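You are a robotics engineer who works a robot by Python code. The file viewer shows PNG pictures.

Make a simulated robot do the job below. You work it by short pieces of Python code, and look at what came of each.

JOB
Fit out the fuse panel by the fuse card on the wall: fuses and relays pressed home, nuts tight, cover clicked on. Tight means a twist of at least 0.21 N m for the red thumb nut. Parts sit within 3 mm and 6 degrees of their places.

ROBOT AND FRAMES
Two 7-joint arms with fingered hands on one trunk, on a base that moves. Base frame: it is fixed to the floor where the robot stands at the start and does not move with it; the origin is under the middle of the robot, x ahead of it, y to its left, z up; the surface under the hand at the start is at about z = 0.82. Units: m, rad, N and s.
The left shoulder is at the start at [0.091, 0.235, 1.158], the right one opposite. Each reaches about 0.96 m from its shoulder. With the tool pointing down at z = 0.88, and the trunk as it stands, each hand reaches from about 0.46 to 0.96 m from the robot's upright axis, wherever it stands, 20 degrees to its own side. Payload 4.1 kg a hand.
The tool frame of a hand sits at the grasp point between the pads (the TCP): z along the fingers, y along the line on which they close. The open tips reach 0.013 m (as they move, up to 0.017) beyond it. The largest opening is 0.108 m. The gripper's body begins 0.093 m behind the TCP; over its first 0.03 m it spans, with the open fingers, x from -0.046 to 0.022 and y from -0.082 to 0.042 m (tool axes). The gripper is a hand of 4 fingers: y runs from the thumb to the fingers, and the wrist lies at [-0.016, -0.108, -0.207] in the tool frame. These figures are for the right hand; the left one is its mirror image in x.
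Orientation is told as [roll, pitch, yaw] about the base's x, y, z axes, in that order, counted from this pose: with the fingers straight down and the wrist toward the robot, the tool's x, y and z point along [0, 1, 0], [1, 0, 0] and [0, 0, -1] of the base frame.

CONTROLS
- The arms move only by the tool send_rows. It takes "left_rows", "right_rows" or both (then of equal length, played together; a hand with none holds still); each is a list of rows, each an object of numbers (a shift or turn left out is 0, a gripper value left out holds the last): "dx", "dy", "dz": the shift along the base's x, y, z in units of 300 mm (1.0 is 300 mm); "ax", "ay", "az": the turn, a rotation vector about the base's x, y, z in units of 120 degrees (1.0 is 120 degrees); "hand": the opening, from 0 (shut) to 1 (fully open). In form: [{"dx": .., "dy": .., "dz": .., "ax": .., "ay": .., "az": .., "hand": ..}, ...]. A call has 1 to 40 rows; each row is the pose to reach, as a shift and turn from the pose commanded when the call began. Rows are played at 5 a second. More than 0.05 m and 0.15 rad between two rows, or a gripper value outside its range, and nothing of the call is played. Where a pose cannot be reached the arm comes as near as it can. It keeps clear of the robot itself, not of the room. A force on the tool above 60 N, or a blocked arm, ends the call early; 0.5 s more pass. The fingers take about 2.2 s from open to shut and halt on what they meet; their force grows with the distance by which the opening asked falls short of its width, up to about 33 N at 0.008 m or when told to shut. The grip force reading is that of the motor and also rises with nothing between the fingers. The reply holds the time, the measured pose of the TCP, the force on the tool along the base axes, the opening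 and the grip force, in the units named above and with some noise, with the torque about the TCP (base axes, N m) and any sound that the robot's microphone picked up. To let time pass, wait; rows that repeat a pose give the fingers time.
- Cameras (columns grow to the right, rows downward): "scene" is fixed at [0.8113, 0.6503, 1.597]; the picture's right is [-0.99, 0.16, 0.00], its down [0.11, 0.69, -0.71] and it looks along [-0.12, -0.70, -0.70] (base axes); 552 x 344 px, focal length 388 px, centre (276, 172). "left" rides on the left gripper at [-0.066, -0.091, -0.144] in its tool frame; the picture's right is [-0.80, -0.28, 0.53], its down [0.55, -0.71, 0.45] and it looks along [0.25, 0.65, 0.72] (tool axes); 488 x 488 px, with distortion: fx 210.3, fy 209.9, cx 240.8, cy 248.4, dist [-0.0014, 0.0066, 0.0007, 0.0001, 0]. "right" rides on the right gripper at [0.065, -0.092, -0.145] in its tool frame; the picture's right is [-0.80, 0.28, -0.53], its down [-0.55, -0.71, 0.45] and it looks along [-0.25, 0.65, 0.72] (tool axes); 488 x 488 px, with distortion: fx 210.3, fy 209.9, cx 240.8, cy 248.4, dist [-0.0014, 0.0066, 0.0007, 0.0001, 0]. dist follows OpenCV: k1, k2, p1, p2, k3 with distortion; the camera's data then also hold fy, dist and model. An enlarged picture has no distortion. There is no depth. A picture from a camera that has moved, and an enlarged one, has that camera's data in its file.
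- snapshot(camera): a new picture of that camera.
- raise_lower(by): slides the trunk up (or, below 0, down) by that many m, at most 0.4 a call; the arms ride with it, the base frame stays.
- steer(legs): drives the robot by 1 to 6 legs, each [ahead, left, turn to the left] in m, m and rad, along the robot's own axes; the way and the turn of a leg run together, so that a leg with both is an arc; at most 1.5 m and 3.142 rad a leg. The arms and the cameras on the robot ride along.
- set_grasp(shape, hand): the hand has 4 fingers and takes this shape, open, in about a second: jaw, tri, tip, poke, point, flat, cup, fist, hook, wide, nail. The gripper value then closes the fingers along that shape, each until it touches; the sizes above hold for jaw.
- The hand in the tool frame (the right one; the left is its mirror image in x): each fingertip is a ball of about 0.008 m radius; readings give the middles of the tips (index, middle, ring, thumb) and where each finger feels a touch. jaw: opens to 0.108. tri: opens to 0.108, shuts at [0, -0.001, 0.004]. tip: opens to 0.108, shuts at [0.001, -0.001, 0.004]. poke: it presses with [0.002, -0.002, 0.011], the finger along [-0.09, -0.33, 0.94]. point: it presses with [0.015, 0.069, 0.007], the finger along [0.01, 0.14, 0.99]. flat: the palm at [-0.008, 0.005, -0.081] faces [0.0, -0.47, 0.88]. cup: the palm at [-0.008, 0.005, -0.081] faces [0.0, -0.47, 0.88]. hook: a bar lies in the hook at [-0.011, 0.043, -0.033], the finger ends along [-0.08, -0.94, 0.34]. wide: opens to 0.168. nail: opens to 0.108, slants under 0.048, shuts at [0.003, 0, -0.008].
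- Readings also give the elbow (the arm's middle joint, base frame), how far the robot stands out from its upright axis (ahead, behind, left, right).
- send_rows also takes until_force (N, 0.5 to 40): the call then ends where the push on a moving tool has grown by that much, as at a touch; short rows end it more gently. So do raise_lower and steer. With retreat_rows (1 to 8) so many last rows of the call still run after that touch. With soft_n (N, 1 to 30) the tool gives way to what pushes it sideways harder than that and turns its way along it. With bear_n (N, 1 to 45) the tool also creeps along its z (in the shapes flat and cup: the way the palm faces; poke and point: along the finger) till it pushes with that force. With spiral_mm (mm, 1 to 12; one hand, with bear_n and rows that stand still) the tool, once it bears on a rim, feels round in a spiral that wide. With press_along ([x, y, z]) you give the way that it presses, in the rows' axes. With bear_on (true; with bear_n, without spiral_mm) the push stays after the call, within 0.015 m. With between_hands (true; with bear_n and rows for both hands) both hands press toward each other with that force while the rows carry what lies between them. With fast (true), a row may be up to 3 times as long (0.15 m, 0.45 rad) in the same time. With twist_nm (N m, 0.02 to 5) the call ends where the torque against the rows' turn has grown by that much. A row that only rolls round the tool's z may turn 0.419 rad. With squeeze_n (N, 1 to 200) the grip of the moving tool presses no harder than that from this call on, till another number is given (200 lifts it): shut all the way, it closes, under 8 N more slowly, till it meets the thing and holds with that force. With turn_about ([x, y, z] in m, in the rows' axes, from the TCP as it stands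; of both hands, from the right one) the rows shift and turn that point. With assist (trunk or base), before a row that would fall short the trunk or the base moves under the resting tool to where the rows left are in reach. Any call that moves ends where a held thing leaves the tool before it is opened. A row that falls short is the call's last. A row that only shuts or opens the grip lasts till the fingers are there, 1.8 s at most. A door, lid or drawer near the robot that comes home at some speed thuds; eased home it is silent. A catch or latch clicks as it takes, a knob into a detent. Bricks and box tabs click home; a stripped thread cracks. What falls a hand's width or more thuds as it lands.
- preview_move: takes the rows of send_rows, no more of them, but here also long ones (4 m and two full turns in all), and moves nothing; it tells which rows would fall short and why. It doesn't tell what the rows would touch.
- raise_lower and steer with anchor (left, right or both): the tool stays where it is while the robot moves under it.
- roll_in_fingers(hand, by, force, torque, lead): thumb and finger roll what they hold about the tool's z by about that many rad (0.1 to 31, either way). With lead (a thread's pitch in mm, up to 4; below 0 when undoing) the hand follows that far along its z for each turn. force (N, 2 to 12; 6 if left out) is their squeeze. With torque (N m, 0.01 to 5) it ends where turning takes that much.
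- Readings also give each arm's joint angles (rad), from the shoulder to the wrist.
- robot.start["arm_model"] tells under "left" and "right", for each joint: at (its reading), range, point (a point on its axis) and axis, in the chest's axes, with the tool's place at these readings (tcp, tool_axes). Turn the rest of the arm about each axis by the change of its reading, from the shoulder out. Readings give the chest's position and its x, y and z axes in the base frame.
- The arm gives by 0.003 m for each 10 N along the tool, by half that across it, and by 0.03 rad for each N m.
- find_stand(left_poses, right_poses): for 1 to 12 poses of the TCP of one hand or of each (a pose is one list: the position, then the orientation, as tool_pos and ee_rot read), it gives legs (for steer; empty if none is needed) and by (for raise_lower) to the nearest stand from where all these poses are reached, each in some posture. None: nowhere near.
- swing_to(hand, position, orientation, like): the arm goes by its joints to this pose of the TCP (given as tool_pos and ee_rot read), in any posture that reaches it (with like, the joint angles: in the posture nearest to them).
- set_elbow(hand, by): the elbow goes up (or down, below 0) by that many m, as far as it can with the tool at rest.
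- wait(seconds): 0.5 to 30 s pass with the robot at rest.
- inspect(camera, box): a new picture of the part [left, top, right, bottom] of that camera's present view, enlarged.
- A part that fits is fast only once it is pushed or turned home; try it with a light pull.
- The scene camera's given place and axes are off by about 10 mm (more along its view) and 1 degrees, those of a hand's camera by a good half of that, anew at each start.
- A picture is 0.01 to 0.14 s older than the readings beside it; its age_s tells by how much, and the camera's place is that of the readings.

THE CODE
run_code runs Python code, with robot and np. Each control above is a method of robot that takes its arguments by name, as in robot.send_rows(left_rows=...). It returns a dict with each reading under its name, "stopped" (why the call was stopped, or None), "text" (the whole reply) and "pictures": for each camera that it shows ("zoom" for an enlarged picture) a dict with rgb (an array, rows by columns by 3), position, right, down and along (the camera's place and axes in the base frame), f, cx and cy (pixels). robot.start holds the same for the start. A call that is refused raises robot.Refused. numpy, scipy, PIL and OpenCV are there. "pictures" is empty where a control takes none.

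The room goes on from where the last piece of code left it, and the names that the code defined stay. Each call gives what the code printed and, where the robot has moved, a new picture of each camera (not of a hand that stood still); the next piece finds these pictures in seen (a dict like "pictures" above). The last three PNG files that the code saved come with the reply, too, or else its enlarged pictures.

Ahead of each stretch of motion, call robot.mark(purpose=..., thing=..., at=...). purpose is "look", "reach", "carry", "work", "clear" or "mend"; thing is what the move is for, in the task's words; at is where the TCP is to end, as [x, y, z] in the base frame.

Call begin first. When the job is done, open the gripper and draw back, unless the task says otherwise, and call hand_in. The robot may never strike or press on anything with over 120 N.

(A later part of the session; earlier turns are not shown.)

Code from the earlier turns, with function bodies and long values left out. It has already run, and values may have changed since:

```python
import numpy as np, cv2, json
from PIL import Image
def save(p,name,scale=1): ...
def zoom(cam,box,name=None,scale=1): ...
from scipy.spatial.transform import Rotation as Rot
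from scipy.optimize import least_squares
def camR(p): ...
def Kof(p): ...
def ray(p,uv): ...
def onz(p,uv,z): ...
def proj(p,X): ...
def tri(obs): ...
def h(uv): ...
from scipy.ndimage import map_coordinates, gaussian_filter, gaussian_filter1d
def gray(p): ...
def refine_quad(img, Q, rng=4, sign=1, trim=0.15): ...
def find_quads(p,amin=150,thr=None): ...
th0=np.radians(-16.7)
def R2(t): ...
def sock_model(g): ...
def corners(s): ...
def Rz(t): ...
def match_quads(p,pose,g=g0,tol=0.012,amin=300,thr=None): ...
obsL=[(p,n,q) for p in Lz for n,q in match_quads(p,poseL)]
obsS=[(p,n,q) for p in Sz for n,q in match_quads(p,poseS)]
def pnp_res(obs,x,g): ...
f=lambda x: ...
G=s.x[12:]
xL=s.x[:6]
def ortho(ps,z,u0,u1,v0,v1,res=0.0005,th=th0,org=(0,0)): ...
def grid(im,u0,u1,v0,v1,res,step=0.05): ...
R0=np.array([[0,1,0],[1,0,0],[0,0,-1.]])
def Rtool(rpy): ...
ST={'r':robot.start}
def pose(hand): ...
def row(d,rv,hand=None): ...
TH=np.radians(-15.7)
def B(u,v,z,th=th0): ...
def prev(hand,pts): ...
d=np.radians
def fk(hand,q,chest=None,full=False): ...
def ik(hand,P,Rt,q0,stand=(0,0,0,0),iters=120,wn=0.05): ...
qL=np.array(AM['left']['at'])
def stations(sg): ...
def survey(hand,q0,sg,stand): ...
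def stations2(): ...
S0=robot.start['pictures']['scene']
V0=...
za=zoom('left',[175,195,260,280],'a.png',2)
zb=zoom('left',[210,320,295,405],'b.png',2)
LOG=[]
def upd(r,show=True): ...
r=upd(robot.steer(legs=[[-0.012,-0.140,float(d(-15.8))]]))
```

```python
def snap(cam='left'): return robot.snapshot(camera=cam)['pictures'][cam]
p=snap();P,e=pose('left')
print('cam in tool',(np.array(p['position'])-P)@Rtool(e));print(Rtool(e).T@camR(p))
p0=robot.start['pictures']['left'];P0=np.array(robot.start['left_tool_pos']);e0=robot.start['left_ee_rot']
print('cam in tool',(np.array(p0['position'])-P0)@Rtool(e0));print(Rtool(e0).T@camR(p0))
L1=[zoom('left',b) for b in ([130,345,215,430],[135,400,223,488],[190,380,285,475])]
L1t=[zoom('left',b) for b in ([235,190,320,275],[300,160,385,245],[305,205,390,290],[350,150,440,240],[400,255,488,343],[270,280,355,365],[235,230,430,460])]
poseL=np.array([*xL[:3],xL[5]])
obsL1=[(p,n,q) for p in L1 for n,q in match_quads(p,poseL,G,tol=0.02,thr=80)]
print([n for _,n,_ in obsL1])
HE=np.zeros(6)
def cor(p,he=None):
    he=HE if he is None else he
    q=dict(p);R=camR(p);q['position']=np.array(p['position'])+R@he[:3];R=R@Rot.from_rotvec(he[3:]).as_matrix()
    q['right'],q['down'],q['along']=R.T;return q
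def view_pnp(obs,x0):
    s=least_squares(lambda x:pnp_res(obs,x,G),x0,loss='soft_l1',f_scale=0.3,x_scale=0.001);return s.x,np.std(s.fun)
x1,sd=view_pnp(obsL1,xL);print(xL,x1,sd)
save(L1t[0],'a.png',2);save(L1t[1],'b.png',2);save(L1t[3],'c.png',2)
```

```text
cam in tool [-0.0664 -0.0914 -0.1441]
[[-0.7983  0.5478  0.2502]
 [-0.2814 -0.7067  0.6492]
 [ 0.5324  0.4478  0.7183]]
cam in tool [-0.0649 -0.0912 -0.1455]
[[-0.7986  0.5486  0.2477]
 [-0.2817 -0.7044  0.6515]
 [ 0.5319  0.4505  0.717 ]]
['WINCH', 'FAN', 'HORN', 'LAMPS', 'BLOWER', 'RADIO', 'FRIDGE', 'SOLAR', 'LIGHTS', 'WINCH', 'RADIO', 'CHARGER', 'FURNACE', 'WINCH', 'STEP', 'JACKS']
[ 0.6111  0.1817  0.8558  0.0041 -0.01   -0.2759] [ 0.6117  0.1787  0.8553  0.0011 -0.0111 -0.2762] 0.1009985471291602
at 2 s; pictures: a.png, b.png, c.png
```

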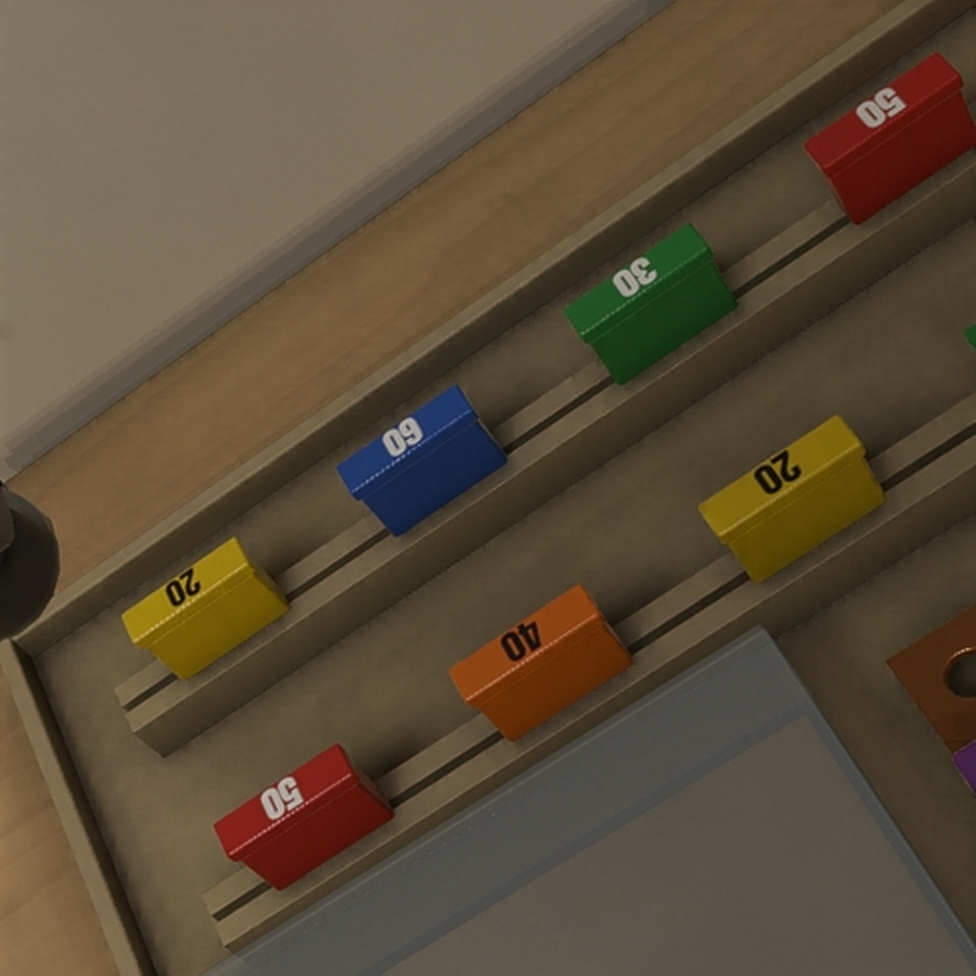

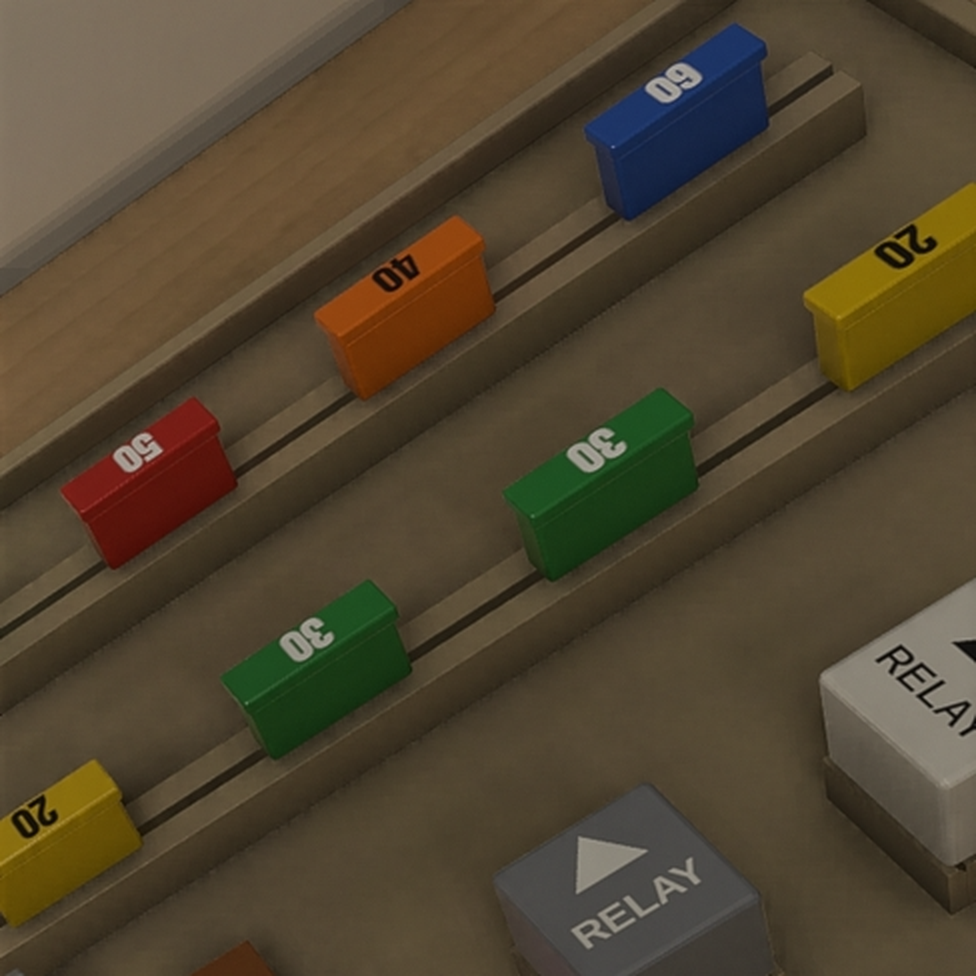

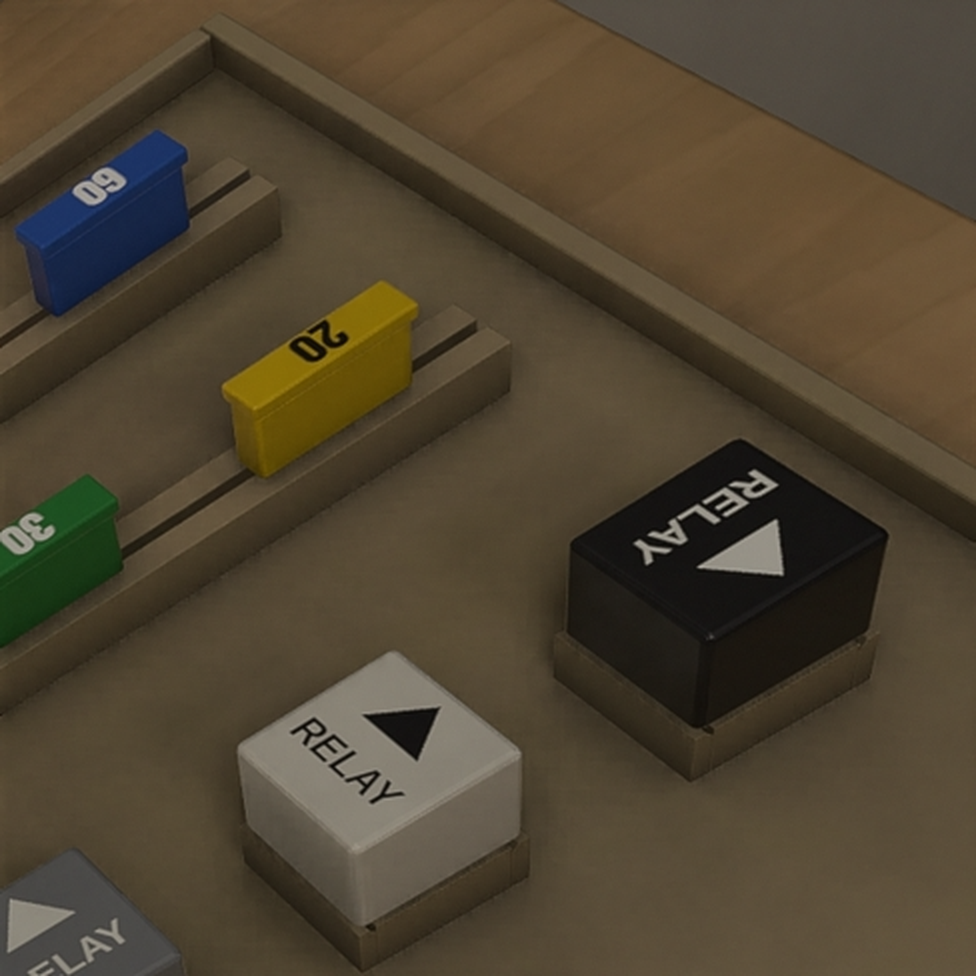

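```python
COL={20:(48,),30:(135,),40:(24,),50:(358,),60:(220,)}
def hue_mask(p,amp,smin=110,tolh=None):
    hsv=cv2.cvtColor(np.array(p['rgb'],np.uint8),cv2.COLOR_RGB2HSV_FULL).astype(float)
    dh=np.abs((hsv[...,0]*360/256-COL[amp][0]+180)%360-180)
    sm={20:185,40:185,50:150,30:120,60:120}[amp]
    return (dh<{20:12,40:11,50:13,30:30,60:25}[amp])&(hsv[...,1]>sm)&(hsv[...,2]>25)
RACK={'F1':20,'F2':60,'F3':30,'F4':50,'F5':40,'F6':60,'N1':50,'N2':40,'N3':20,'N4':30,'N5':30,'N6':20}
def rack_guess(n):
    i=int(n[1])-1;u=(0.8445 if n[0]=='F' else 0.7835)+0.0016*i;v=0.102-0.056*i
    return B(u,v,0.86)
from scipy import ndimage as ndi
def label_px(p,X,amp):
    uv=proj(p,X)[0];H,W=p['rgb'].shape[:2]
    if not(0<uv[0]<W and 0<uv[1]<H):return None
    m=hue_mask(p,amp);m=ndi.binary_opening(m,iterations=1)
    lab,n=ndi.label(ndi.binary_closing(m,iterations=3));best=None
    sc=p['f']/np.linalg.norm(X-p['position'])
    for i in range(1,n+1):
        yy,xx=np.nonzero(lab==i)
        if len(xx)<(0.010*sc)**2:continue
        dd=np.hypot(xx-uv[0],yy-uv[1]).min()
        if dd<0.012*sc and(best is None or dd<best[0]):best=(dd,xx,yy)
    if best is None:return None
    _,xx,yy=best
    if xx.min()<5 or yy.min()<5 or xx.max()>W-6 or yy.max()>H-6:return None
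    hull=cv2.convexHull(np.c_[xx,yy].astype(np.int32));hm=np.zeros((H,W),np.uint8);cv2.fillConvexPoly(hm,hull,1)
    hm=ndi.binary_erosion(hm,iterations=1);rgb=np.array(p['rgb'],float)
    if amp in(20,40):
        v=rgb[...,0];med=np.median(v[hm]);w=(v<0.42*med)&hm
    else:
        v=rgb.min(2);mx=v[hm].max();w=(v>0.6*mx)&hm
    lab,n=ndi.label(ndi.binary_dilation(w,iterations=2))
    if n==0:return None
    k=np.argmax([(w&(lab==i)).sum() for i in range(1,n+1)])+1
    yy,xx=np.nonzero(w&(lab==k));return np.array([xx.mean(),yy.mean()])
Sn=[zoom('scene',b) for b in ([215,95,305,152],[210,135,300,192])]
PT=[]
for cam,ps in (('L',L1t[:4]),('R',V0['R'][:3]),('S',Sn)):
    for p in ps:
        for n,a in RACK.items():
            X=rack_guess(n)+(np.array([-0.013,0.003,0]) if cam=='S' else 0)
            uv=label_px(p,X,a)
            if uv is not None:PT.append((cam,p,n,uv));print(cam,n,np.round(onz(p,uv,0.862)[0,:2]@R2(th0)*1000,1),end='; ')
    print()
```

```text
L F1 [850.  100.4]; L F2 [850.7  43.8]; L F3 [851.3 -12.3]; L N1 [789.   99.2]; L N2 [789.9  43.2]; L N3 [790.6 -13.2]; L F4 [852.1 -68.7]; L F5 [ 852.9 -124.8]; L F6 [ 853.6 -181.2]; L N4 [791.4 -69.5]; L N5 [ 792.1 -125.6]; L N4 [791.4 -69.4]; L F6 [ 853.6 -181.3]; L N6 [ 792.9 -181.6]; 
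R F1 [840.7 101.9]; R F2 [842.1  45.8]; R N1 [781.4 100.6]; R N2 [782.8  45. ]; R N3 [784.5 -11.2]; R F3 [843.3  -9.2]; R F4 [845.5 -66.2]; R F5 [ 847.4 -122. ]; R N3 [784.5 -11.2]; R N4 [785.9 -67.4]; R N5 [ 787.5 -123.6]; R F5 [ 847.2 -122. ]; R F6 [ 848.7 -178.5]; R N5 [ 787.5 -123.7]; R N6 [ 789.1 -179.9]; 
S F3 [818.6   1.4]; S F4 [822.5 -70.7]; S F5 [822.2 -91.2]; S N3 [765.   12.2]; S N4 [764.  -82.4]; S N5 [764.  -82.4]; S N6 [ 764.3 -154.3]; S F1 [823.5  95.6]; S F3 [821.5  -3.8]; S N1 [764.2  95.7]; S N2 [758.7  80.3];
at 2 s; pictures: 068_zoom.png, 069_zoom.png
```

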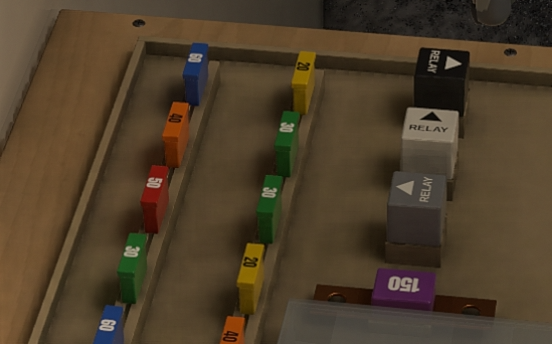

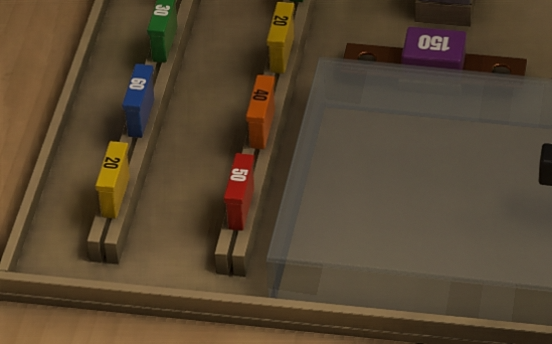

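```python
PT=[t for t in PT if t[0]!='S']
for n,uv in dict(F6=(197,57),F5=(177,118),F4=(155,182),F3=(133,249),N6=(305,65),N5=(287,127),N4=(270,191),N3=(252,259)).items():PT.append(('S',Sn[0],n,np.array(uv,float)))
for n,uv in dict(F2=(141,88),F1=(113,163),N2=(262,95),N1=(240,175)).items():PT.append(('S',Sn[1],n,np.array(uv,float)))
def fproj(p,X,he=None,dp=None):
    # fast projection for undistorted zooms, with camera correction he (camera axes) and pose tweak dp (base axes)
    if '_R' not in p: p['_R']=camR(p)
    R=p['_R'];o=np.array(p['position'])
    if dp is not None: o=o+dp[:3];R=Rot.from_rotvec(dp[3:]).as_matrix()@R
    if he is not None: o=o+R@he[:3];R=R@Rot.from_rotvec(he[3:]).as_matrix()
    c=(np.atleast_2d(X)-o)@R
    return np.c_[p['f']*c[:,0]/c[:,2]+p['cx'],p.get('fy',p['f'])*c[:,1]/c[:,2]+p['cy']]
SM=sock_model(G)
def panelX(n,pp): return corners(SM[n])*pp[4]@Rz(pp[3]).T+pp[:3]
names=list(RACK)
def unpack(x): return x[0:6],x[6:12],x[12:18],x[18:23],x[23],x[24:48].reshape(12,2),x[48:].reshape(-1,6)
def resid(x):
    hl,hr,hs,pp,zf,F,dps=unpack(x);r=[]
    for ob,he,dp in((obsL,hl,dps[0]),(obsL1,hl,dps[1]),(obsS,hs,None)):
        for p,n,q in ob:r.append((fproj(p,panelX(n,pp),he,dp)-q).ravel()/0.3)
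    for cam,p,n,uv in PT:
        he,dp={'L':(hl,dps[1]),'R':(hr,None),'S':(hs,None)}[cam]
        r.append((fproj(p,[*F[names.index(n)],zf],he,dp)[0]-uv)/(1.2 if cam=='S' else 0.8))
    r+= [hl/np.r_[[0.004]*3,[0.007]*3],hr/np.r_[[0.004]*3,[0.007]*3],hs/np.r_[0.007,0.007,0.012,[0.012]*3],(dps/np.r_[[0.0004]*3,[0.001]*3]).ravel()]
    return np.concatenate(r)
x0=np.r_[np.zeros(18),xL[:3],xL[5],1,0.862,np.array([rack_guess(n)[:2] for n in names]).ravel(),np.zeros(12)]
s=least_squares(resid,x0,x_scale=0.001,loss='soft_l1',f_scale=2)
sd=np.sqrt(np.diag(np.linalg.inv(s.jac.T@s.jac)))
for a,b in zip(unpack(s.x),unpack(sd)):print(np.round(a,4),'+-',np.round(b,4) if np.size(b)<7 else np.round(np.max(b),4))
print(np.std(s.fun))
HE,HER,HES,PP,ZF,FP,_=unpack(s.x)
```

```text
[-0.0012 -0.0003 -0.0006 -0.0088  0.0067 -0.0002] +- [0.0027 0.0025 0.0026 0.0017 0.0014 0.0021]
[-0.0011  0.0025  0.0014  0.003   0.0039  0.0089] +- [0.0027 0.0029 0.0027 0.0041 0.0041 0.0023]
[-0.0003 -0.0036 -0.0089 -0.0016 -0.0162 -0.017 ] +- [0.0036 0.0029 0.0041 0.0004 0.002  0.002 ]
[ 0.6078  0.1818  0.8533 -0.2742  1.006 ] +- [0.0029 0.0027 0.003  0.0027 0.0033]
0.864 +- 0.003
[[ 0.8348 -0.1463]
 [ 0.8193 -0.2001]
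 [ 0.8043 -0.2533]
 [ 0.7894 -0.3074]
 [ 0.7744 -0.3608]
 [ 0.7592 -0.4145]
 [ 0.7774 -0.1303]
 [ 0.7624 -0.1837]
 [ 0.7473 -0.2375]
 [ 0.7322 -0.2912]
 [ 0.7171 -0.3448]
 [ 0.702  -0.3983]] +- 0.0036
[[ 0.     -0.     -0.0001 -0.0002 -0.0001 -0.0001]
 [-0.      0.      0.0001  0.0003  0.0002  0.0001]] +- 0.0008
0.4253176907722462
at 2 s; pictures: none, as the robot has not moved
```

```python
TH=PP[3]
def Uv(): return np.array([np.cos(TH),np.sin(TH),0]),np.array([-np.sin(TH),np.cos(TH),0])
EZ=np.array([0,0,1.])
MOUNT=[]
def note_mount():
    p=snap();P,e=pose('left');Rt=Rtool(e)
    MOUNT.append(np.r_[(np.array(p['position'])-P)@Rt,Rot.from_matrix(Rt.T@camR(p)).as_rotvec()]);return p
MOUNT.append(np.r_[(np.array(p0['position'])-P0)@Rtool(e0),Rot.from_matrix(Rtool(e0).T@camR(p0)).as_rotvec()])
note_mount()
def tool_from_cam(p):
    m=np.mean(MOUNT,0);Rt=camR(p)@Rot.from_rotvec(m[3:]).as_matrix().T
    return np.array(p['position'])-Rt@m[:3],Rt
def here():
    P,Rt=tool_from_cam(snap());return P,Rot.from_matrix(Rt@R0.T).as_euler('xyz')
def path_rows(P0,e0,wps,h0=None,vmax=0.045,wmax=0.14,blend=0.025,end_slow=1.0):
    # wps: (pos,yaw,hand) ; returns rows relative to the present pose
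    pts=[np.r_[P0,e0[2]]]+[np.r_[w[0],w[1]] for w in wps]
    hs=[h0]+[w[2] for w in wps]
    for i in range(1,len(hs)):
        if hs[i] is None:hs[i]=hs[i-1]
    useh=hs[-1] is not None
    if useh:
        f=next(x for x in hs if x is not None);hs=[f if x is None else x for x in hs]
    pts=[np.r_[a,(b if useh else 0)] for a,b in zip(pts,hs)]
    dense=[pts[0]]
    def seg(a,b):
        for t in np.linspace(0,1,40)[1:]:dense.append(a+(b-a)*t)
    for i in range(1,len(pts)-1):
        a,b,c=pts[i-1:i+2];la=np.linalg.norm((b-a)[:3])+1e-9;lc=np.linalg.norm((c-b)[:3])+1e-9
        A=b+(a-b)*min(blend/la,0.45);C=b+(c-b)*min(blend/lc,0.45);seg(dense[-1],A)
        for t in np.linspace(0,1,30)[1:]:dense.append((1-t)**2*A+2*t*(1-t)*b+t*t*C)
    seg(dense[-1],pts[-1]);D=np.array(dense);dd=np.diff(D,axis=0)
    ds=np.maximum(np.linalg.norm(dd[:,:3],axis=1)/vmax,np.abs(dd[:,3])/wmax)+1e-9;S=np.r_[0,np.cumsum(ds)]
    sm=(S[1:]+S[:-1])/2;v=np.minimum(1,np.minimum(np.sqrt(2*0.4*sm),np.sqrt(2*0.3*end_slow*(S[-1]-sm))))
    T=np.r_[0,np.cumsum(ds/np.maximum(v,0.03))];n=max(2,int(np.ceil(T[-1])));rows=[]
    Ra=Rtool(e0)
    for k in range(1,n+1):
        t=T[-1]*k/n;x=np.array([np.interp(t,T,D[:,j]) for j in range(5)]);fr=1-np.interp(t,T,S)/S[-1]
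        Rk=Rtool([e0[0]*fr,e0[1]*fr,x[3]]);rv=Rot.from_matrix(Rk@Ra.T).as_rotvec()
        if abs(x[3]-e0[2])>3.0: rv=np.array([0,0,x[3]-e0[2]])
        rows.append(row(x[:3]-P0,rv,x[4] if useh else None))
    return rows
HAND={'h':1.0}
def go(wps,show=True,kw={},**k):
    P,e=here();anyh=any(w[2] is not None for w in wps)
    rows=path_rows(P,e,wps,HAND['h'] if anyh else None,**k)
    if anyh:HAND['h']=rows[-1]['hand']
    r=upd(robot.send_rows(left_rows=rows,**kw),show);note_mount()
    P2,e2=here()
    if show:print('  rows',len(rows),'err mm',np.round((P2-wps[-1][0])*1000,2),'rot',np.round(e2-[0,0,wps[-1][1]],4))
    return r
def fuse_pos(n): return np.array([*FP[names.index(n)],ZF])
tgt=fuse_pos('N4')+[0,0,0.04]
robot.mark(purpose='reach',thing='30 A fuse',at=[float(a) for a in fuse_pos('N4')])
r=upd(robot.set_grasp(shape='tri',hand='left'));print(r['left_fingertips'])
r=go([(tgt+[0,0,0.04],TH,0.3),(tgt,TH,0.3)])
print(r['text']);print(np.array(MOUNT))
```

```text
t 2.9 stop: None | pos [ 0.595  -0.1118  1.0938] rot [ 0.001  0.002 -0.28 ] F [0.5, 0.5, 1.3] M [0.03, 0.01, 0.01] w 0.1052 g 0.0
[[-0.0101, 0.0608, 0.0044], [0.0104, 0.0609, 0.0041], [0.0269, -0.0084, -0.0572], [0.0073, -0.0606, 0.002]]
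t 6.0 stop: None | pos [ 0.7318 -0.2894  0.9048] rot [ 0.    -0.002 -0.273] F [0.5, 0.4, -0.3] M [-0.05, -0.01, 0.01] w 0.0326 g 0.1
  rows 10 err mm [-0.48  1.1   1.11] rot [0.0001 0.0002 0.0013]
t: 6.0
left_tool_pos: [0.7318, -0.2894, 0.9048]
left_ee_rot: [0.0, -0.002, -0.273]
left_ft_force: [0.5, 0.4, -0.3]
left_moment: [-0.05, -0.01, 0.01]
left_gripper_width: 0.0326
left_grip_force: 0.1
left_shape: tri
left_fingertips: [[-0.009, 0.0236, 0.0043], [0.0102, 0.0242, 0.0053], [0.0274, -0.0069, -0.0595], [0.0022, -0.0252, 0.0035]]
left_joint angles: [1.239, 0.585, -1.141, 1.536, 0.747, -1.349, 1.218]
left_elbow: [0.4973, 0.0714, 1.0727]
right_tool_pos: [0.4404, -0.5978, 1.0753]
right_ee_rot: [0.001, 0.002, -0.277]
right_ft_force: [-0.3, -0.2, -0.4]
right_moment: [-0.02, -0.03, 0.01]
right_gripper_width: 0.1076
right_grip_force: 0.1
right_shape: jaw
right_fingertips: [[0.0089, 0.0617, 0.0044], [-0.0105, 0.0622, 0.0039], [-0.0275, 0.0615, -0.0005], [-0.0075, -0.0605, 0.0012]]
right_joint angles: [0.976, 1.326, -0.419, 1.911, -1.873, 1.564, -2.438]
right_elbow: [0.0768, -0.759, 1.1581]
left joints allow a turn about the tool's z of: [1.745, -1.571]
trunk travel left (down, up): [-0.65, 0.29]
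robot x, y, heading: [-0.0326, -0.1345, -0.276]
stands out: [0.839, 0.289, 0.414, 0.652]
chest position: [-0.0257, -0.1377, 1.1413]
chest axes: [[0.9614, -0.2751, -0.0045], [0.2751, 0.9614, 0.0012], [0.004, -0.0024, 1.0]]
[[-0.0649 -0.0912 -0.1455 -0.5972 -0.8442 -2.4667]
 [-0.0664 -0.0914 -0.1441 -0.5994 -0.8401 -2.4685]
 [-0.0667 -0.0907 -0.1455 -0.5974 -0.8379 -2.4686]]
at 6 s; pictures: scene, left
```

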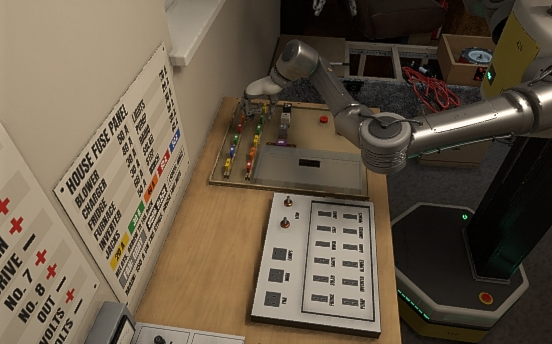

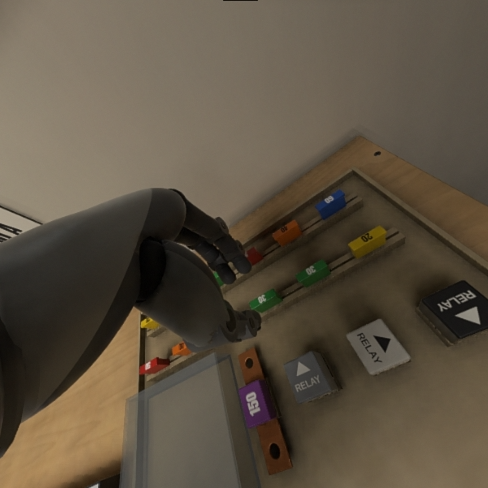

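```python
def zoom_at(X,half=41,cam='left',he=None,name=None,scale=2,pc=None):
    p=pc or snap(cam);he=(HE if cam=='left' else HES if cam=='scene' else HER) if he is None else he
    uv=proj(cor(p,he),X)[0];H,W=p['rgb'].shape[:2];hw=half*W/H
    x0=float(np.clip(uv[0]-hw,0,W-2*hw));y0=float(np.clip(uv[1]-half,0,H-2*half))
    return zoom(cam,[x0,y0,x0+2*hw,y0+2*half],name,scale)
def draw(p,name,pts=(),segs=(),circ=(),he=None,scale=2):
    he=HE if he is None else he
    im=cv2.resize(np.array(p['rgb'],np.uint8),None,fx=scale,fy=scale,interpolation=cv2.INTER_CUBIC)
    im=np.clip((im/255.)**0.8*255*1.1,0,255).astype(np.uint8)
    f=lambda X:((fproj(p,X,he)+0.5)*scale-0.5)
    for X in pts:cv2.drawMarker(im,tuple(int(round(a)) for a in f(X)[0]),(0,255,255),cv2.MARKER_CROSS,10)
    for a,b in segs:
        u=(f(np.array([a,b]))*16).round().astype(int);cv2.line(im,tuple(map(int,u[0])),tuple(map(int,u[1])),(0,255,255),1,cv2.LINE_AA,4)
    for X,rad in circ:
        dv=X-p['position'];dv/=np.linalg.norm(dv);a=np.cross(dv,EZ);a/=np.linalg.norm(a);b=np.cross(dv,a);t=np.linspace(0,2*np.pi,40)
        cv2.polylines(im,[(f(X+rad*(np.outer(np.cos(t),a)+np.outer(np.sin(t),b)))*16).astype(np.int32)],True,(255,0,255),1,cv2.LINE_AA,4)
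    Image.fromarray(im).save(name)
PT2=[]
for n in ('N4','N5','N6','F5','F6','N1'):
    p=zoom_at(fuse_pos(n));uv=label_px(cor(p),fuse_pos(n),RACK[n])
    if uv is not None: PT2.append((p,n,uv));print(n,(onz(cor(p),uv,ZF)[0]-fuse_pos(n))*1000)
Pt,Rt=tool_from_cam(snap())
tips=np.array(ST['r']['left_fingertips'])@Rt.T+Pt
p=zoom_at(Pt+[0,0,-0.01],55);draw(p,'a.png',pts=[fuse_pos('N4')],circ=[(t,0.008) for t in tips[[0,1,3]]])
pS=zoom_at(Pt+[0,0,-0.01],29,'scene');draw(pS,'b.png',pts=[fuse_pos('N4')],circ=[(t,0.008) for t in tips[[0,1,3]]],he=HES)
pR=zoom_at(Pt+[0,0,-0.01],45,'right');draw(pR,'c.png',pts=[fuse_pos('N4')],circ=[(t,0.008) for t in tips[[0,1,3]]],he=HER)
```

```text
N4 [ 1.6376 -1.2315  0.    ]
N5 [ 1.5928 -1.0954  0.    ]
N6 [2.0731 0.7094 0.    ]
F5 [ 1.4172 -1.2152  0.    ]
F6 [ 1.5664 -1.0079  0.    ]
N1 [ 1.5862 -2.1896  0.    ]
at 6 s; pictures: a.png, b.png, c.png
```

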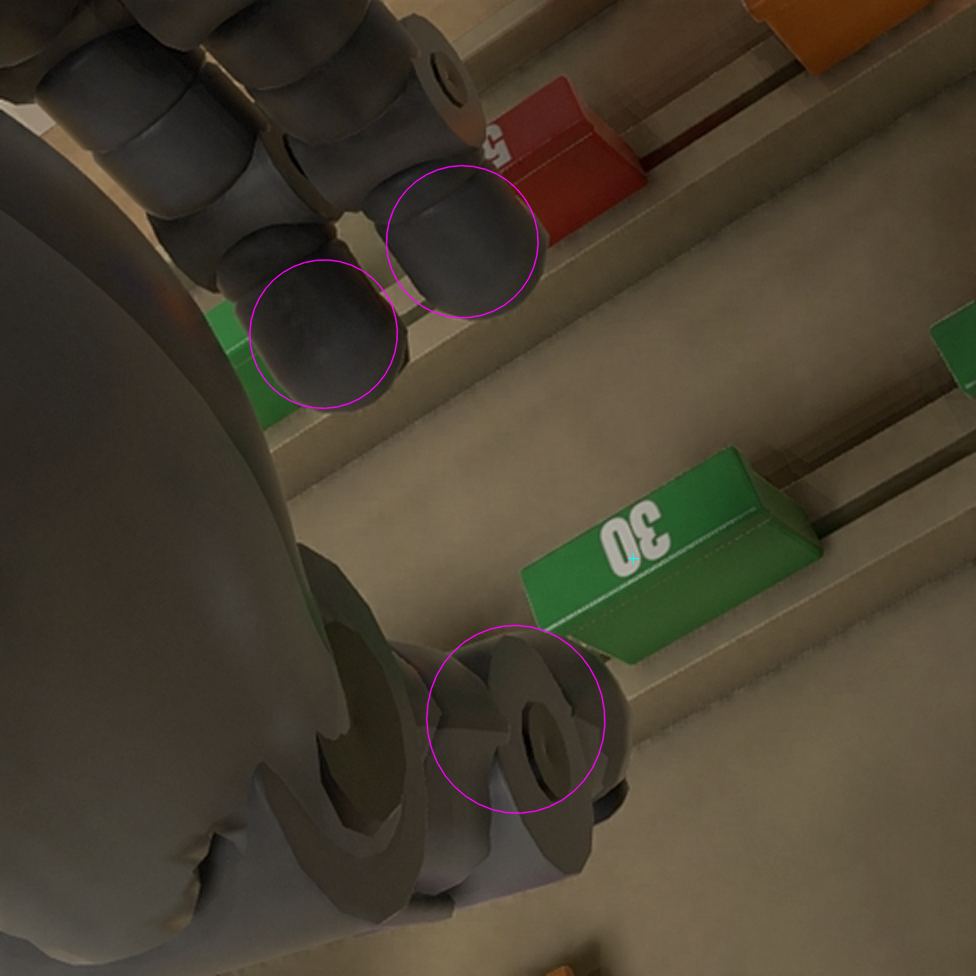

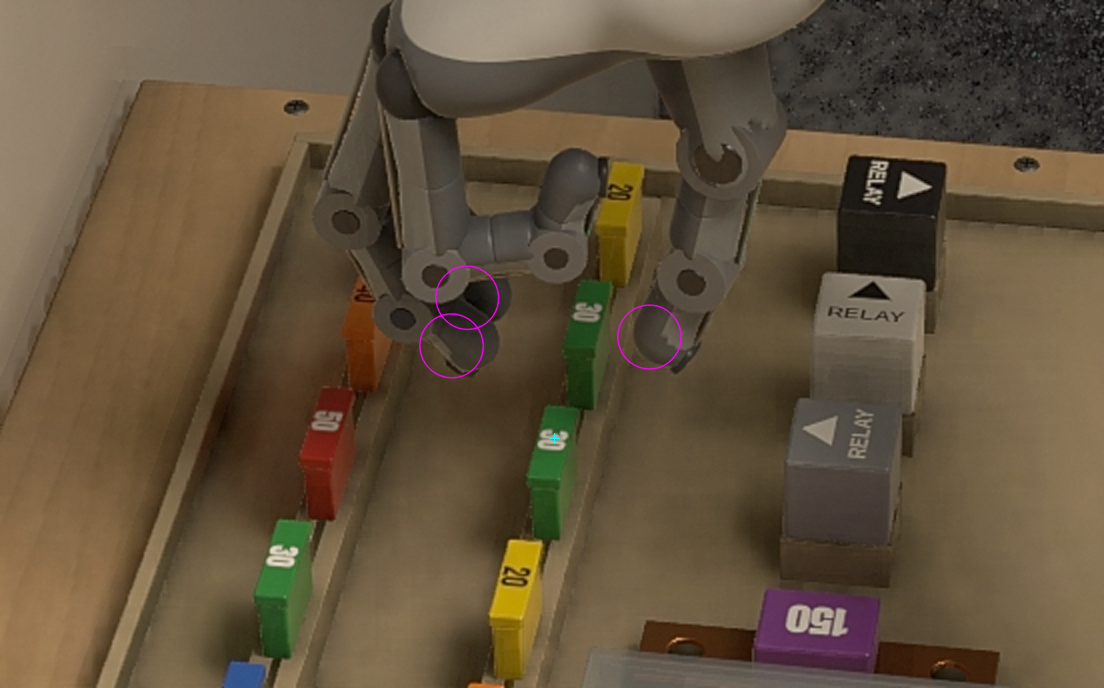

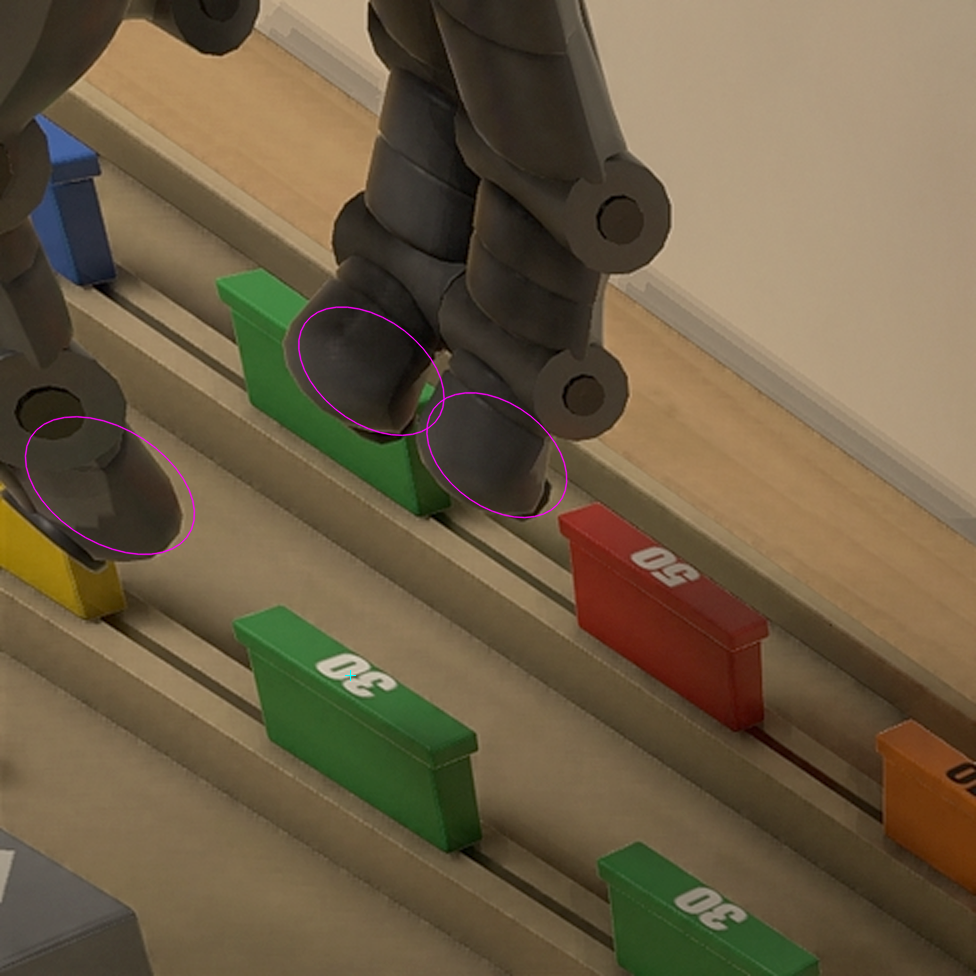

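```python
TIPOBS=[('L',p,tips[0],h([470,243]),3),('L',p,tips[1],h([331,336]),3),('S',pS,tips[0],h([480,297]),2),('S',pS,tips[1],h([467,346]),2),('S',pS,tips[3],h([666,337]),2),
        ('R',pR,tips[1],h([357,372]),3),('R',pR,tips[0],h([486,455]),3),('R',pR,tips[3],h([99,490]),3)]
PT2=[t for t in PT2 if t[1] in('N4','N5','F5','F6')]
PTR=[]
for n in ('N4','F4','N5','N6','F6','N3'):
    q=zoom_at(fuse_pos(n),cam='right');uv=label_px(cor(q,HER),fuse_pos(n),RACK[n])
    if uv is not None:
        er=(onz(cor(q,HER),uv,ZF)[0]-fuse_pos(n))*1000;print(n,er)
        if np.linalg.norm(er)<8:PTR.append((q,n,uv))
def resid2(x):
    r=[resid(x[:60])];hl,hr,hs,pp,zf,F,dps=unpack(x);H_={'L':hl,'R':hr,'S':hs}
    for p,n,uv in PT2:r.append((fproj(p,[*F[names.index(n)],zf],hl,dps[2])[0]-uv)/1.5)
    for p,n,uv in PTR:r.append((fproj(p,[*F[names.index(n)],zf],hr,dps[3])[0]-uv)/1.5)
    for c,p,X,uv,sg in TIPOBS:r.append((fproj(p,X,H_[c],{'L':dps[2],'R':dps[3],'S':None}[c])[0]-uv)/sg)
    r.append((dps[2:]/np.r_[[0.0004]*3,[0.001]*3]).ravel())
    return np.concatenate(r)
s2=least_squares(resid2,np.r_[s.x,np.zeros(12)],x_scale=0.001,loss='soft_l1',f_scale=2)
sd=np.sqrt(np.diag(np.linalg.inv(s2.jac.T@s2.jac)))
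for a,b in zip(unpack(s2.x),unpack(sd)):print(np.round(a,4),'+-',np.round(b,4) if np.size(b)<7 else np.round(np.max(b),4))
print(np.round(s2.fun[-28-2*len(PTR)-8:-12],1))
HE,HER,HES,PP,ZF,FP,_=unpack(s2.x);TH=PP[3]

def box_edges(c,hs):
    c=np.array(c,float);hs=np.array(hs,float);E=[]
    for ax in range(3):
        o=[i for i in range(3) if i!=ax]
        for s1 in(-1,1):
            for s2_ in(-1,1):
                a=c.copy();a[o[0]]+=s1*hs[o[0]];a[o[1]]+=s2_*hs[o[1]];b=a.copy();a[ax]-=hs[ax];b[ax]+=hs[ax]
                n1=np.zeros(3);n1[o[0]]=s1;n2=np.zeros(3);n2[o[1]]=s2_;E.append((a,b,n1,n2))
    return E
def occluded(X,o,boxes):
    # X n x 3 local, o camera local
    occ=np.zeros(len(X),bool);D=o-X
    for c,hs in boxes:
        lo=np.array(c)-np.array(hs)+1e-4;hi=np.array(c)+np.array(hs)-1e-4
        with np.errstate(divide='ignore',invalid='ignore'):
            t1=(lo-X)/D;t2=(hi-X)/D
        tn=np.minimum(t1,t2).max(1);tf=np.maximum(t1,t2).min(1);occ|=(tf>np.maximum(tn,0))
    return occ
def pose_RT(x): return Rz(x[5])@Rot.from_rotvec([x[3],x[4],0]).as_matrix(),np.array(x[:3])
def sample_edges(p,he,boxes,x,rng,sil_only=False,step=5,gmin=2.0,maskf=None):
    R,t=pose_RT(x);o=R.T@(cor(p,he)['position']-t);out=[]
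    if '_f' not in p:p['_f']=gaussian_filter(np.array(p['rgb'],float),(0.7,0.7,0))
    img=p['_f'];H,W=img.shape[:2]
    for bi,(c,hs) in enumerate(boxes):
        for ei,(a,b,n1,n2) in enumerate(box_edges(c,hs)):
            v1=n1@(o-a)>0;v2=n2@(o-a)>0
            if not(v1 or v2) or (sil_only and v1 and v2):continue
            uv=fproj(p,np.array([a,b])@R.T+t,he);L=np.linalg.norm(uv[1]-uv[0])
            if L<7:continue
            ts=np.linspace(0.12,0.88,max(2,int(L/step)));X=a+ts[:,None]*(b-a)
            ok=~occluded(X,o,boxes);tt=(uv[1]-uv[0])/L;n=np.array([tt[1],-tt[0]])
            if n@(uv[0]-fproj(p,R@np.array(c)+t,he)[0])<0:n=-n
            U=fproj(p,X@R.T+t,he);ds=np.arange(-rng-2,rng+2.01,0.5)
            ok&=(U[:,0]>rng+3)&(U[:,1]>rng+3)&(U[:,0]<W-rng-4)&(U[:,1]<H-rng-4)
            Pp=U[:,None,:]+ds[None,:,None]*n
            v=np.mean([np.stack([map_coordinates(img[...,k],[Pp[...,1]+j*tt[1],Pp[...,0]+j*tt[0]],order=1,mode='nearest') for k in range(3)],-1) for j in(-1.5,0,1.5)],0)
            g=np.linalg.norm(gaussian_filter1d(v,1.2,axis=1,order=1,mode='nearest'),axis=2)*2
            gw=g*np.exp(-0.5*(ds/(rng*0.9))**2);k=gw[:,4:-4].argmax(1)+4
            for i in np.nonzero(ok)[0]:
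                kk=k[i]
                for _ in range(3):
                    if 1<kk<len(ds)-2: kk=kk-1+int(np.argmax(g[i,kk-1:kk+2]))
                if g[i,kk]<gmin or kk<2 or kk>len(ds)-3:continue
                den=g[i,kk-1]-2*g[i,kk]+g[i,kk+1]
                if den>=0:continue
                m=U[i]+(ds[kk]+0.25*(g[i,kk-1]-g[i,kk+1])/den)*n
                if maskf is not None and not maskf(p,m,n,v1 and v2):continue
                out.append((bi,ei,ts[i],*n,*m,v1 and v2))
    return np.array(out).reshape(-1,8)
def edge_res(p,he,boxes,x,M,dp=None):
    if len(M)==0:return np.zeros(0)
    R,t=pose_RT(x);E=np.array([[(e[0],e[1]) for e in box_edges(*b)] for b in boxes])
    ab=E[M[:,0].astype(int),M[:,1].astype(int)];X=ab[:,0]+M[:,2:3]*(ab[:,1]-ab[:,0])
    return ((fproj(p,X@R.T+t,he,dp)-M[:,5:7])*M[:,3:5]).sum(1)
def model_segs(p,he,boxes,x):
    R,t=pose_RT(x);o=R.T@(cor(p,he)['position']-t);S=[]
    for c,hs in boxes:
        for a,b,n1,n2 in box_edges(c,hs):
            if n1@(o-a)>0 or n2@(o-a)>0:
                ts=np.linspace(0,1,9);X=a+ts[:,None]*(b-a);oc=occluded(X,o,boxes)
                for i in range(8):
                    if not(oc[i] or oc[i+1]) and i in(0,1,3,4,6,7):S.append((R@X[i]+t,R@X[i+1]+t))
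    return S
# fuse frame: origin top centre, x along its length
def fuse_boxes(D,blades=False):
    l1,w1,h1,l2,w2,h2=D[:6]
    b=[((0,0,-h1/2),(l1/2,w1/2,h1/2)),((0,0,-(h1+h2)/2),(l2/2,w2/2,(h2-h1)/2))]
    if blades:b+=[((sx*D[6],0,-h2-D[8]/2),(D[7]/2,0.0004,D[8]/2)) for sx in(-1,1)]
    return b
FD=np.array([0.031,0.0095,0.0035,0.029,0.0089,0.0216])
views=[(zoom_at(fuse_pos('N5'),35),HE),(zoom_at(fuse_pos('N5'),40,'right'),HER),(L1t[1],HE),(V0['R'][2],HER)]
x=np.r_[fuse_pos('N5')-0.001*Uv()[0],0,0,TH-np.pi/2];dps=np.zeros((4,6))
for rng in(10,6,4,3,2):
    Ms=[sample_edges(dict(p,position=np.array(p['position'])+dp[:3]),he,fuse_boxes(FD),x,rng,sil_only=True) for (p,he),dp in zip(views,dps)]
    def f(y):
        dd=np.c_[np.r_[np.zeros(3),y[12:]].reshape(4,3),np.zeros((4,3))]
        return np.concatenate([edge_res(p,he,fuse_boxes(y[6:12]),y[:6],M,dp) for (p,he),M,dp in zip(views,Ms,dd)]+[y[12:]/0.0005,y[3:5]/0.005])
    so=least_squares(f,np.r_[x,FD,dps[1:,:3].ravel()],x_scale=0.001,loss='cauchy',f_scale=0.7);x=so.x[:6];FD=so.x[6:12];dps[1:,:3]=so.x[12:].reshape(3,3)
print(x,(x[:3]-fuse_pos('N5'))*1000,x[5]+np.pi/2,FD*1000,dps[:,:3]*1000,np.median(np.abs(so.fun)))
draw(views[0][0],'a.png',segs=model_segs(*views[0],fuse_boxes(FD),x));draw(views[1][0],'b.png',segs=model_segs(*views[1],fuse_boxes(FD),x),he=HER)
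```

```text
N4 [ 0.6177 -0.1851  0.    ]
F4 [ 0.5504 -0.6342  0.    ]
N5 [ 0.2839 -0.4231  0.    ]
N6 [ 0.2107 -0.724   0.    ]
F6 [-0.0314 -1.2844  0.    ]
[-0.0022 -0.0015  0.0001 -0.01    0.0059 -0.0015] +- [0.0005 0.0004 0.0007 0.001  0.0009 0.0011]
[-0.0007  0.0015  0.0023  0.0045  0.0063  0.0075] +- [0.0013 0.0014 0.0008 0.003  0.003  0.0013]
[-0.0014 -0.0026 -0.013  -0.0015 -0.0176 -0.0183] +- [0.0012 0.0007 0.0013 0.0004 0.0009 0.0009]
[ 0.6097  0.1828  0.8524 -0.2723  1.0102] +- [0.0007 0.0006 0.0005 0.0012 0.0012]
0.8631 +- 0.0005
[[ 0.8382 -0.1463]
 [ 0.8228 -0.2003]
 [ 0.8079 -0.2537]
 [ 0.793  -0.3081]
 [ 0.778  -0.3618]
 [ 0.7629 -0.4158]
 [ 0.7806 -0.1303]
 [ 0.7655 -0.1839]
 [ 0.7505 -0.238 ]
 [ 0.7355 -0.2919]
 [ 0.7204 -0.3457]
 [ 0.7053 -0.3995]] +- 0.0006
[[ 0.      0.0002 -0.     -0.0001 -0.0002 -0.0001]
 [ 0.0003 -0.0004  0.0002  0.     -0.0001  0.    ]
 [-0.0004  0.0002 -0.0001  0.0001  0.0005  0.0002]
 [ 0.0001  0.0001  0.     -0.     -0.0002  0.0002]] +- 0.001
[ 0.1  0.2  0.   0.2 -0.3 -0.   0.2 -0.2  0.4  0.4 -0.3 -0.1  0.4  0.   0.1 -0.1 -0.7 -0.8  0.1  0.5  0.1  0.3  0.  -0.3 -0.6 -0.6 -1.1 -0.5  0.4
  0.3 -0.1  0.5 -0.6 -0.3]
[ 0.7191 -0.3457  0.8666 -0.0027 -0.003  -1.8373] [-1.2825  0.0667  3.4921] -0.26650223478536383 [29.8414  8.2169  0.3157 28.2743  6.5531 21.4951] [[ 0.      0.      0.    ]
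 [-0.1948  0.581   3.2036]
 [-0.0235 -1.0423  2.86  ]
 [ 0.0403 -0.3733  1.9804]] 0.23308275545694468
at 6 s; pictures: a.png, b.png
```

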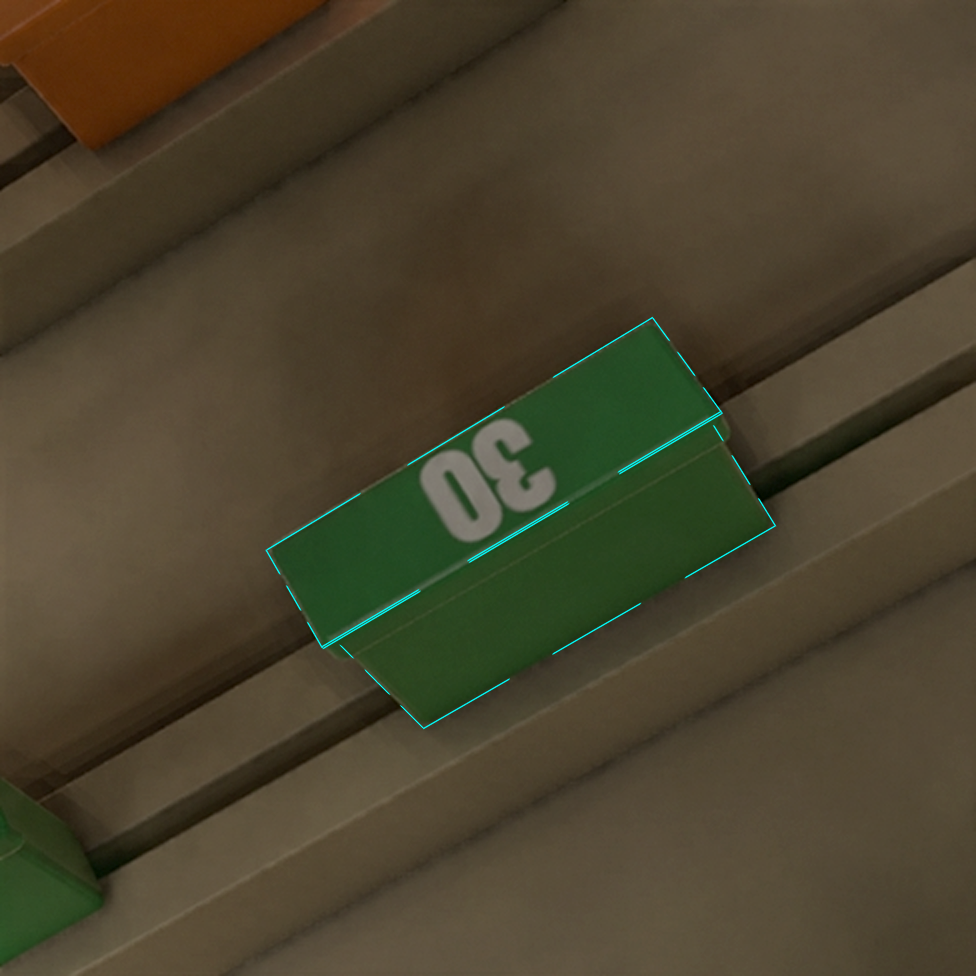

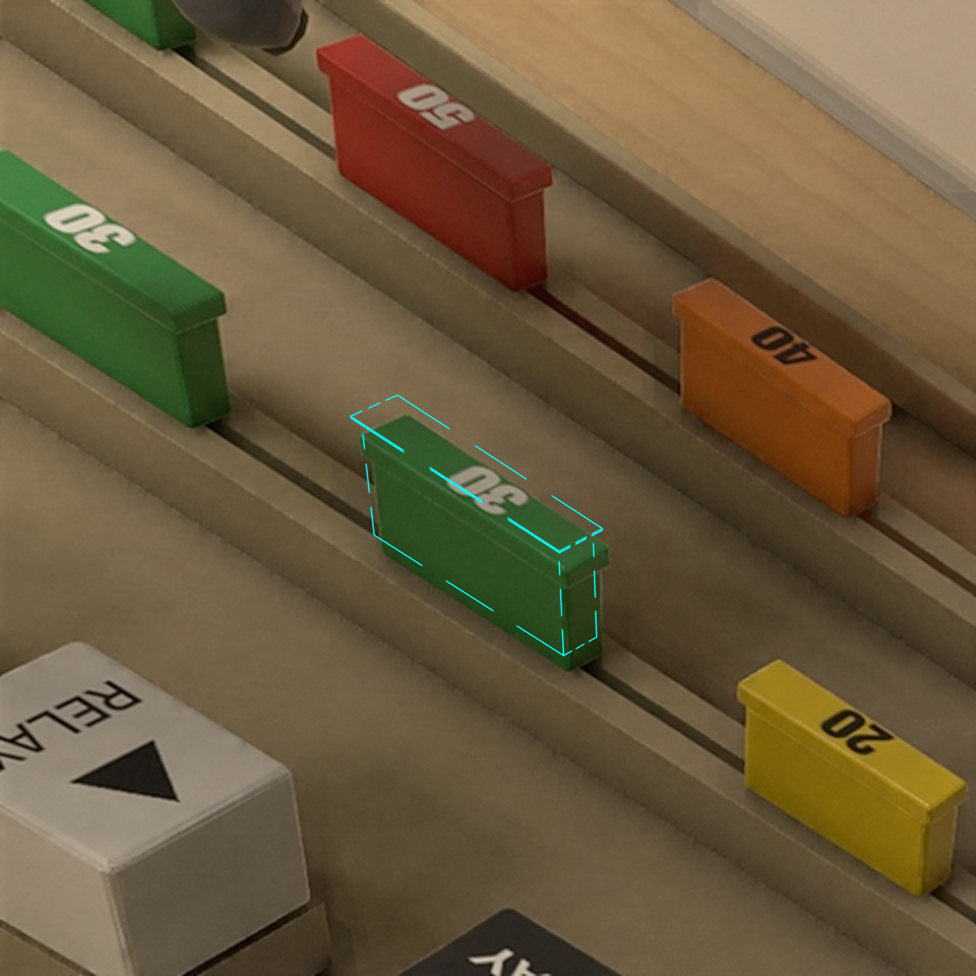

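```python
def robust(r,c=0.7): return np.sign(r)*c*np.sqrt(np.log1p((r/c)**2))
FD=np.array([0.0308,0.0088,0.0032,0.029,0.008,0.0216])
x=np.r_[fuse_pos('N5'),0,0,TH-np.pi/2];dps=np.zeros((4,3))
for rng in(6,4,3,2,2):
    Ms=[sample_edges(dict(p,position=np.array(p['position'])+dp),he,fuse_boxes(FD),x,rng,sil_only=True) for (p,he),dp in zip(views,dps)]
    def f(y):
        dd=np.c_[y[12:].reshape(4,3),np.zeros((4,3))]
        return np.concatenate([robust(edge_res(p,he,fuse_boxes(y[6:12]),y[:6],M,dp)) for (p,he),M,dp in zip(views,Ms,dd)]+[y[12:]/0.0002,y[3:5]/0.002,[(y[2]-ZF)/0.0001,(y[8]-0.0032)/0.00005]])
    so=least_squares(f,np.r_[x,FD,dps.ravel()],x_scale=0.001);x=so.x[:6];FD=so.x[6:12];dps=so.x[12:].reshape(4,3)
print(x,(x[:3]-fuse_pos('N5'))*1000,x[5]+np.pi/2,FD*1000,dps*1000,np.median(np.abs(so.fun)))
draw(views[0][0],'a.png',segs=model_segs(*views[0],fuse_boxes(FD),x));draw(views[1][0],'b.png',segs=model_segs(*views[1],fuse_boxes(FD),x),he=HER)
print(np.polyfit((FP@R2(TH))[6:,1],(FP@R2(TH))[6:,0],1),FP@R2(TH))
```

```text
[ 0.7199 -0.3457  0.863  -0.0002 -0.0001 -1.8407] [-0.5015 -0.0252 -0.1051] -0.2699287129975707 [30.0612  8.7306  3.2281 28.4469  6.6571 21.2644] [[-0.4749  0.2817 -0.3418]
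 [ 0.1849  0.2284  0.3193]
 [ 0.256  -0.4788  0.4089]
 [ 0.0342 -0.0312  0.0341]] 0.25954686255715353
[0.0001 0.7868] [[ 0.8467  0.0846]
 [ 0.8463  0.0284]
 [ 0.8463 -0.0271]
 [ 0.8467 -0.0835]
 [ 0.8467 -0.1392]
 [ 0.8466 -0.1954]
 [ 0.7869  0.0844]
 [ 0.7868  0.0287]
 [ 0.7869 -0.0273]
 [ 0.7869 -0.0833]
 [ 0.7868 -0.1392]
 [ 0.7868 -0.1951]]
at 6 s; pictures: a.png, b.png
```

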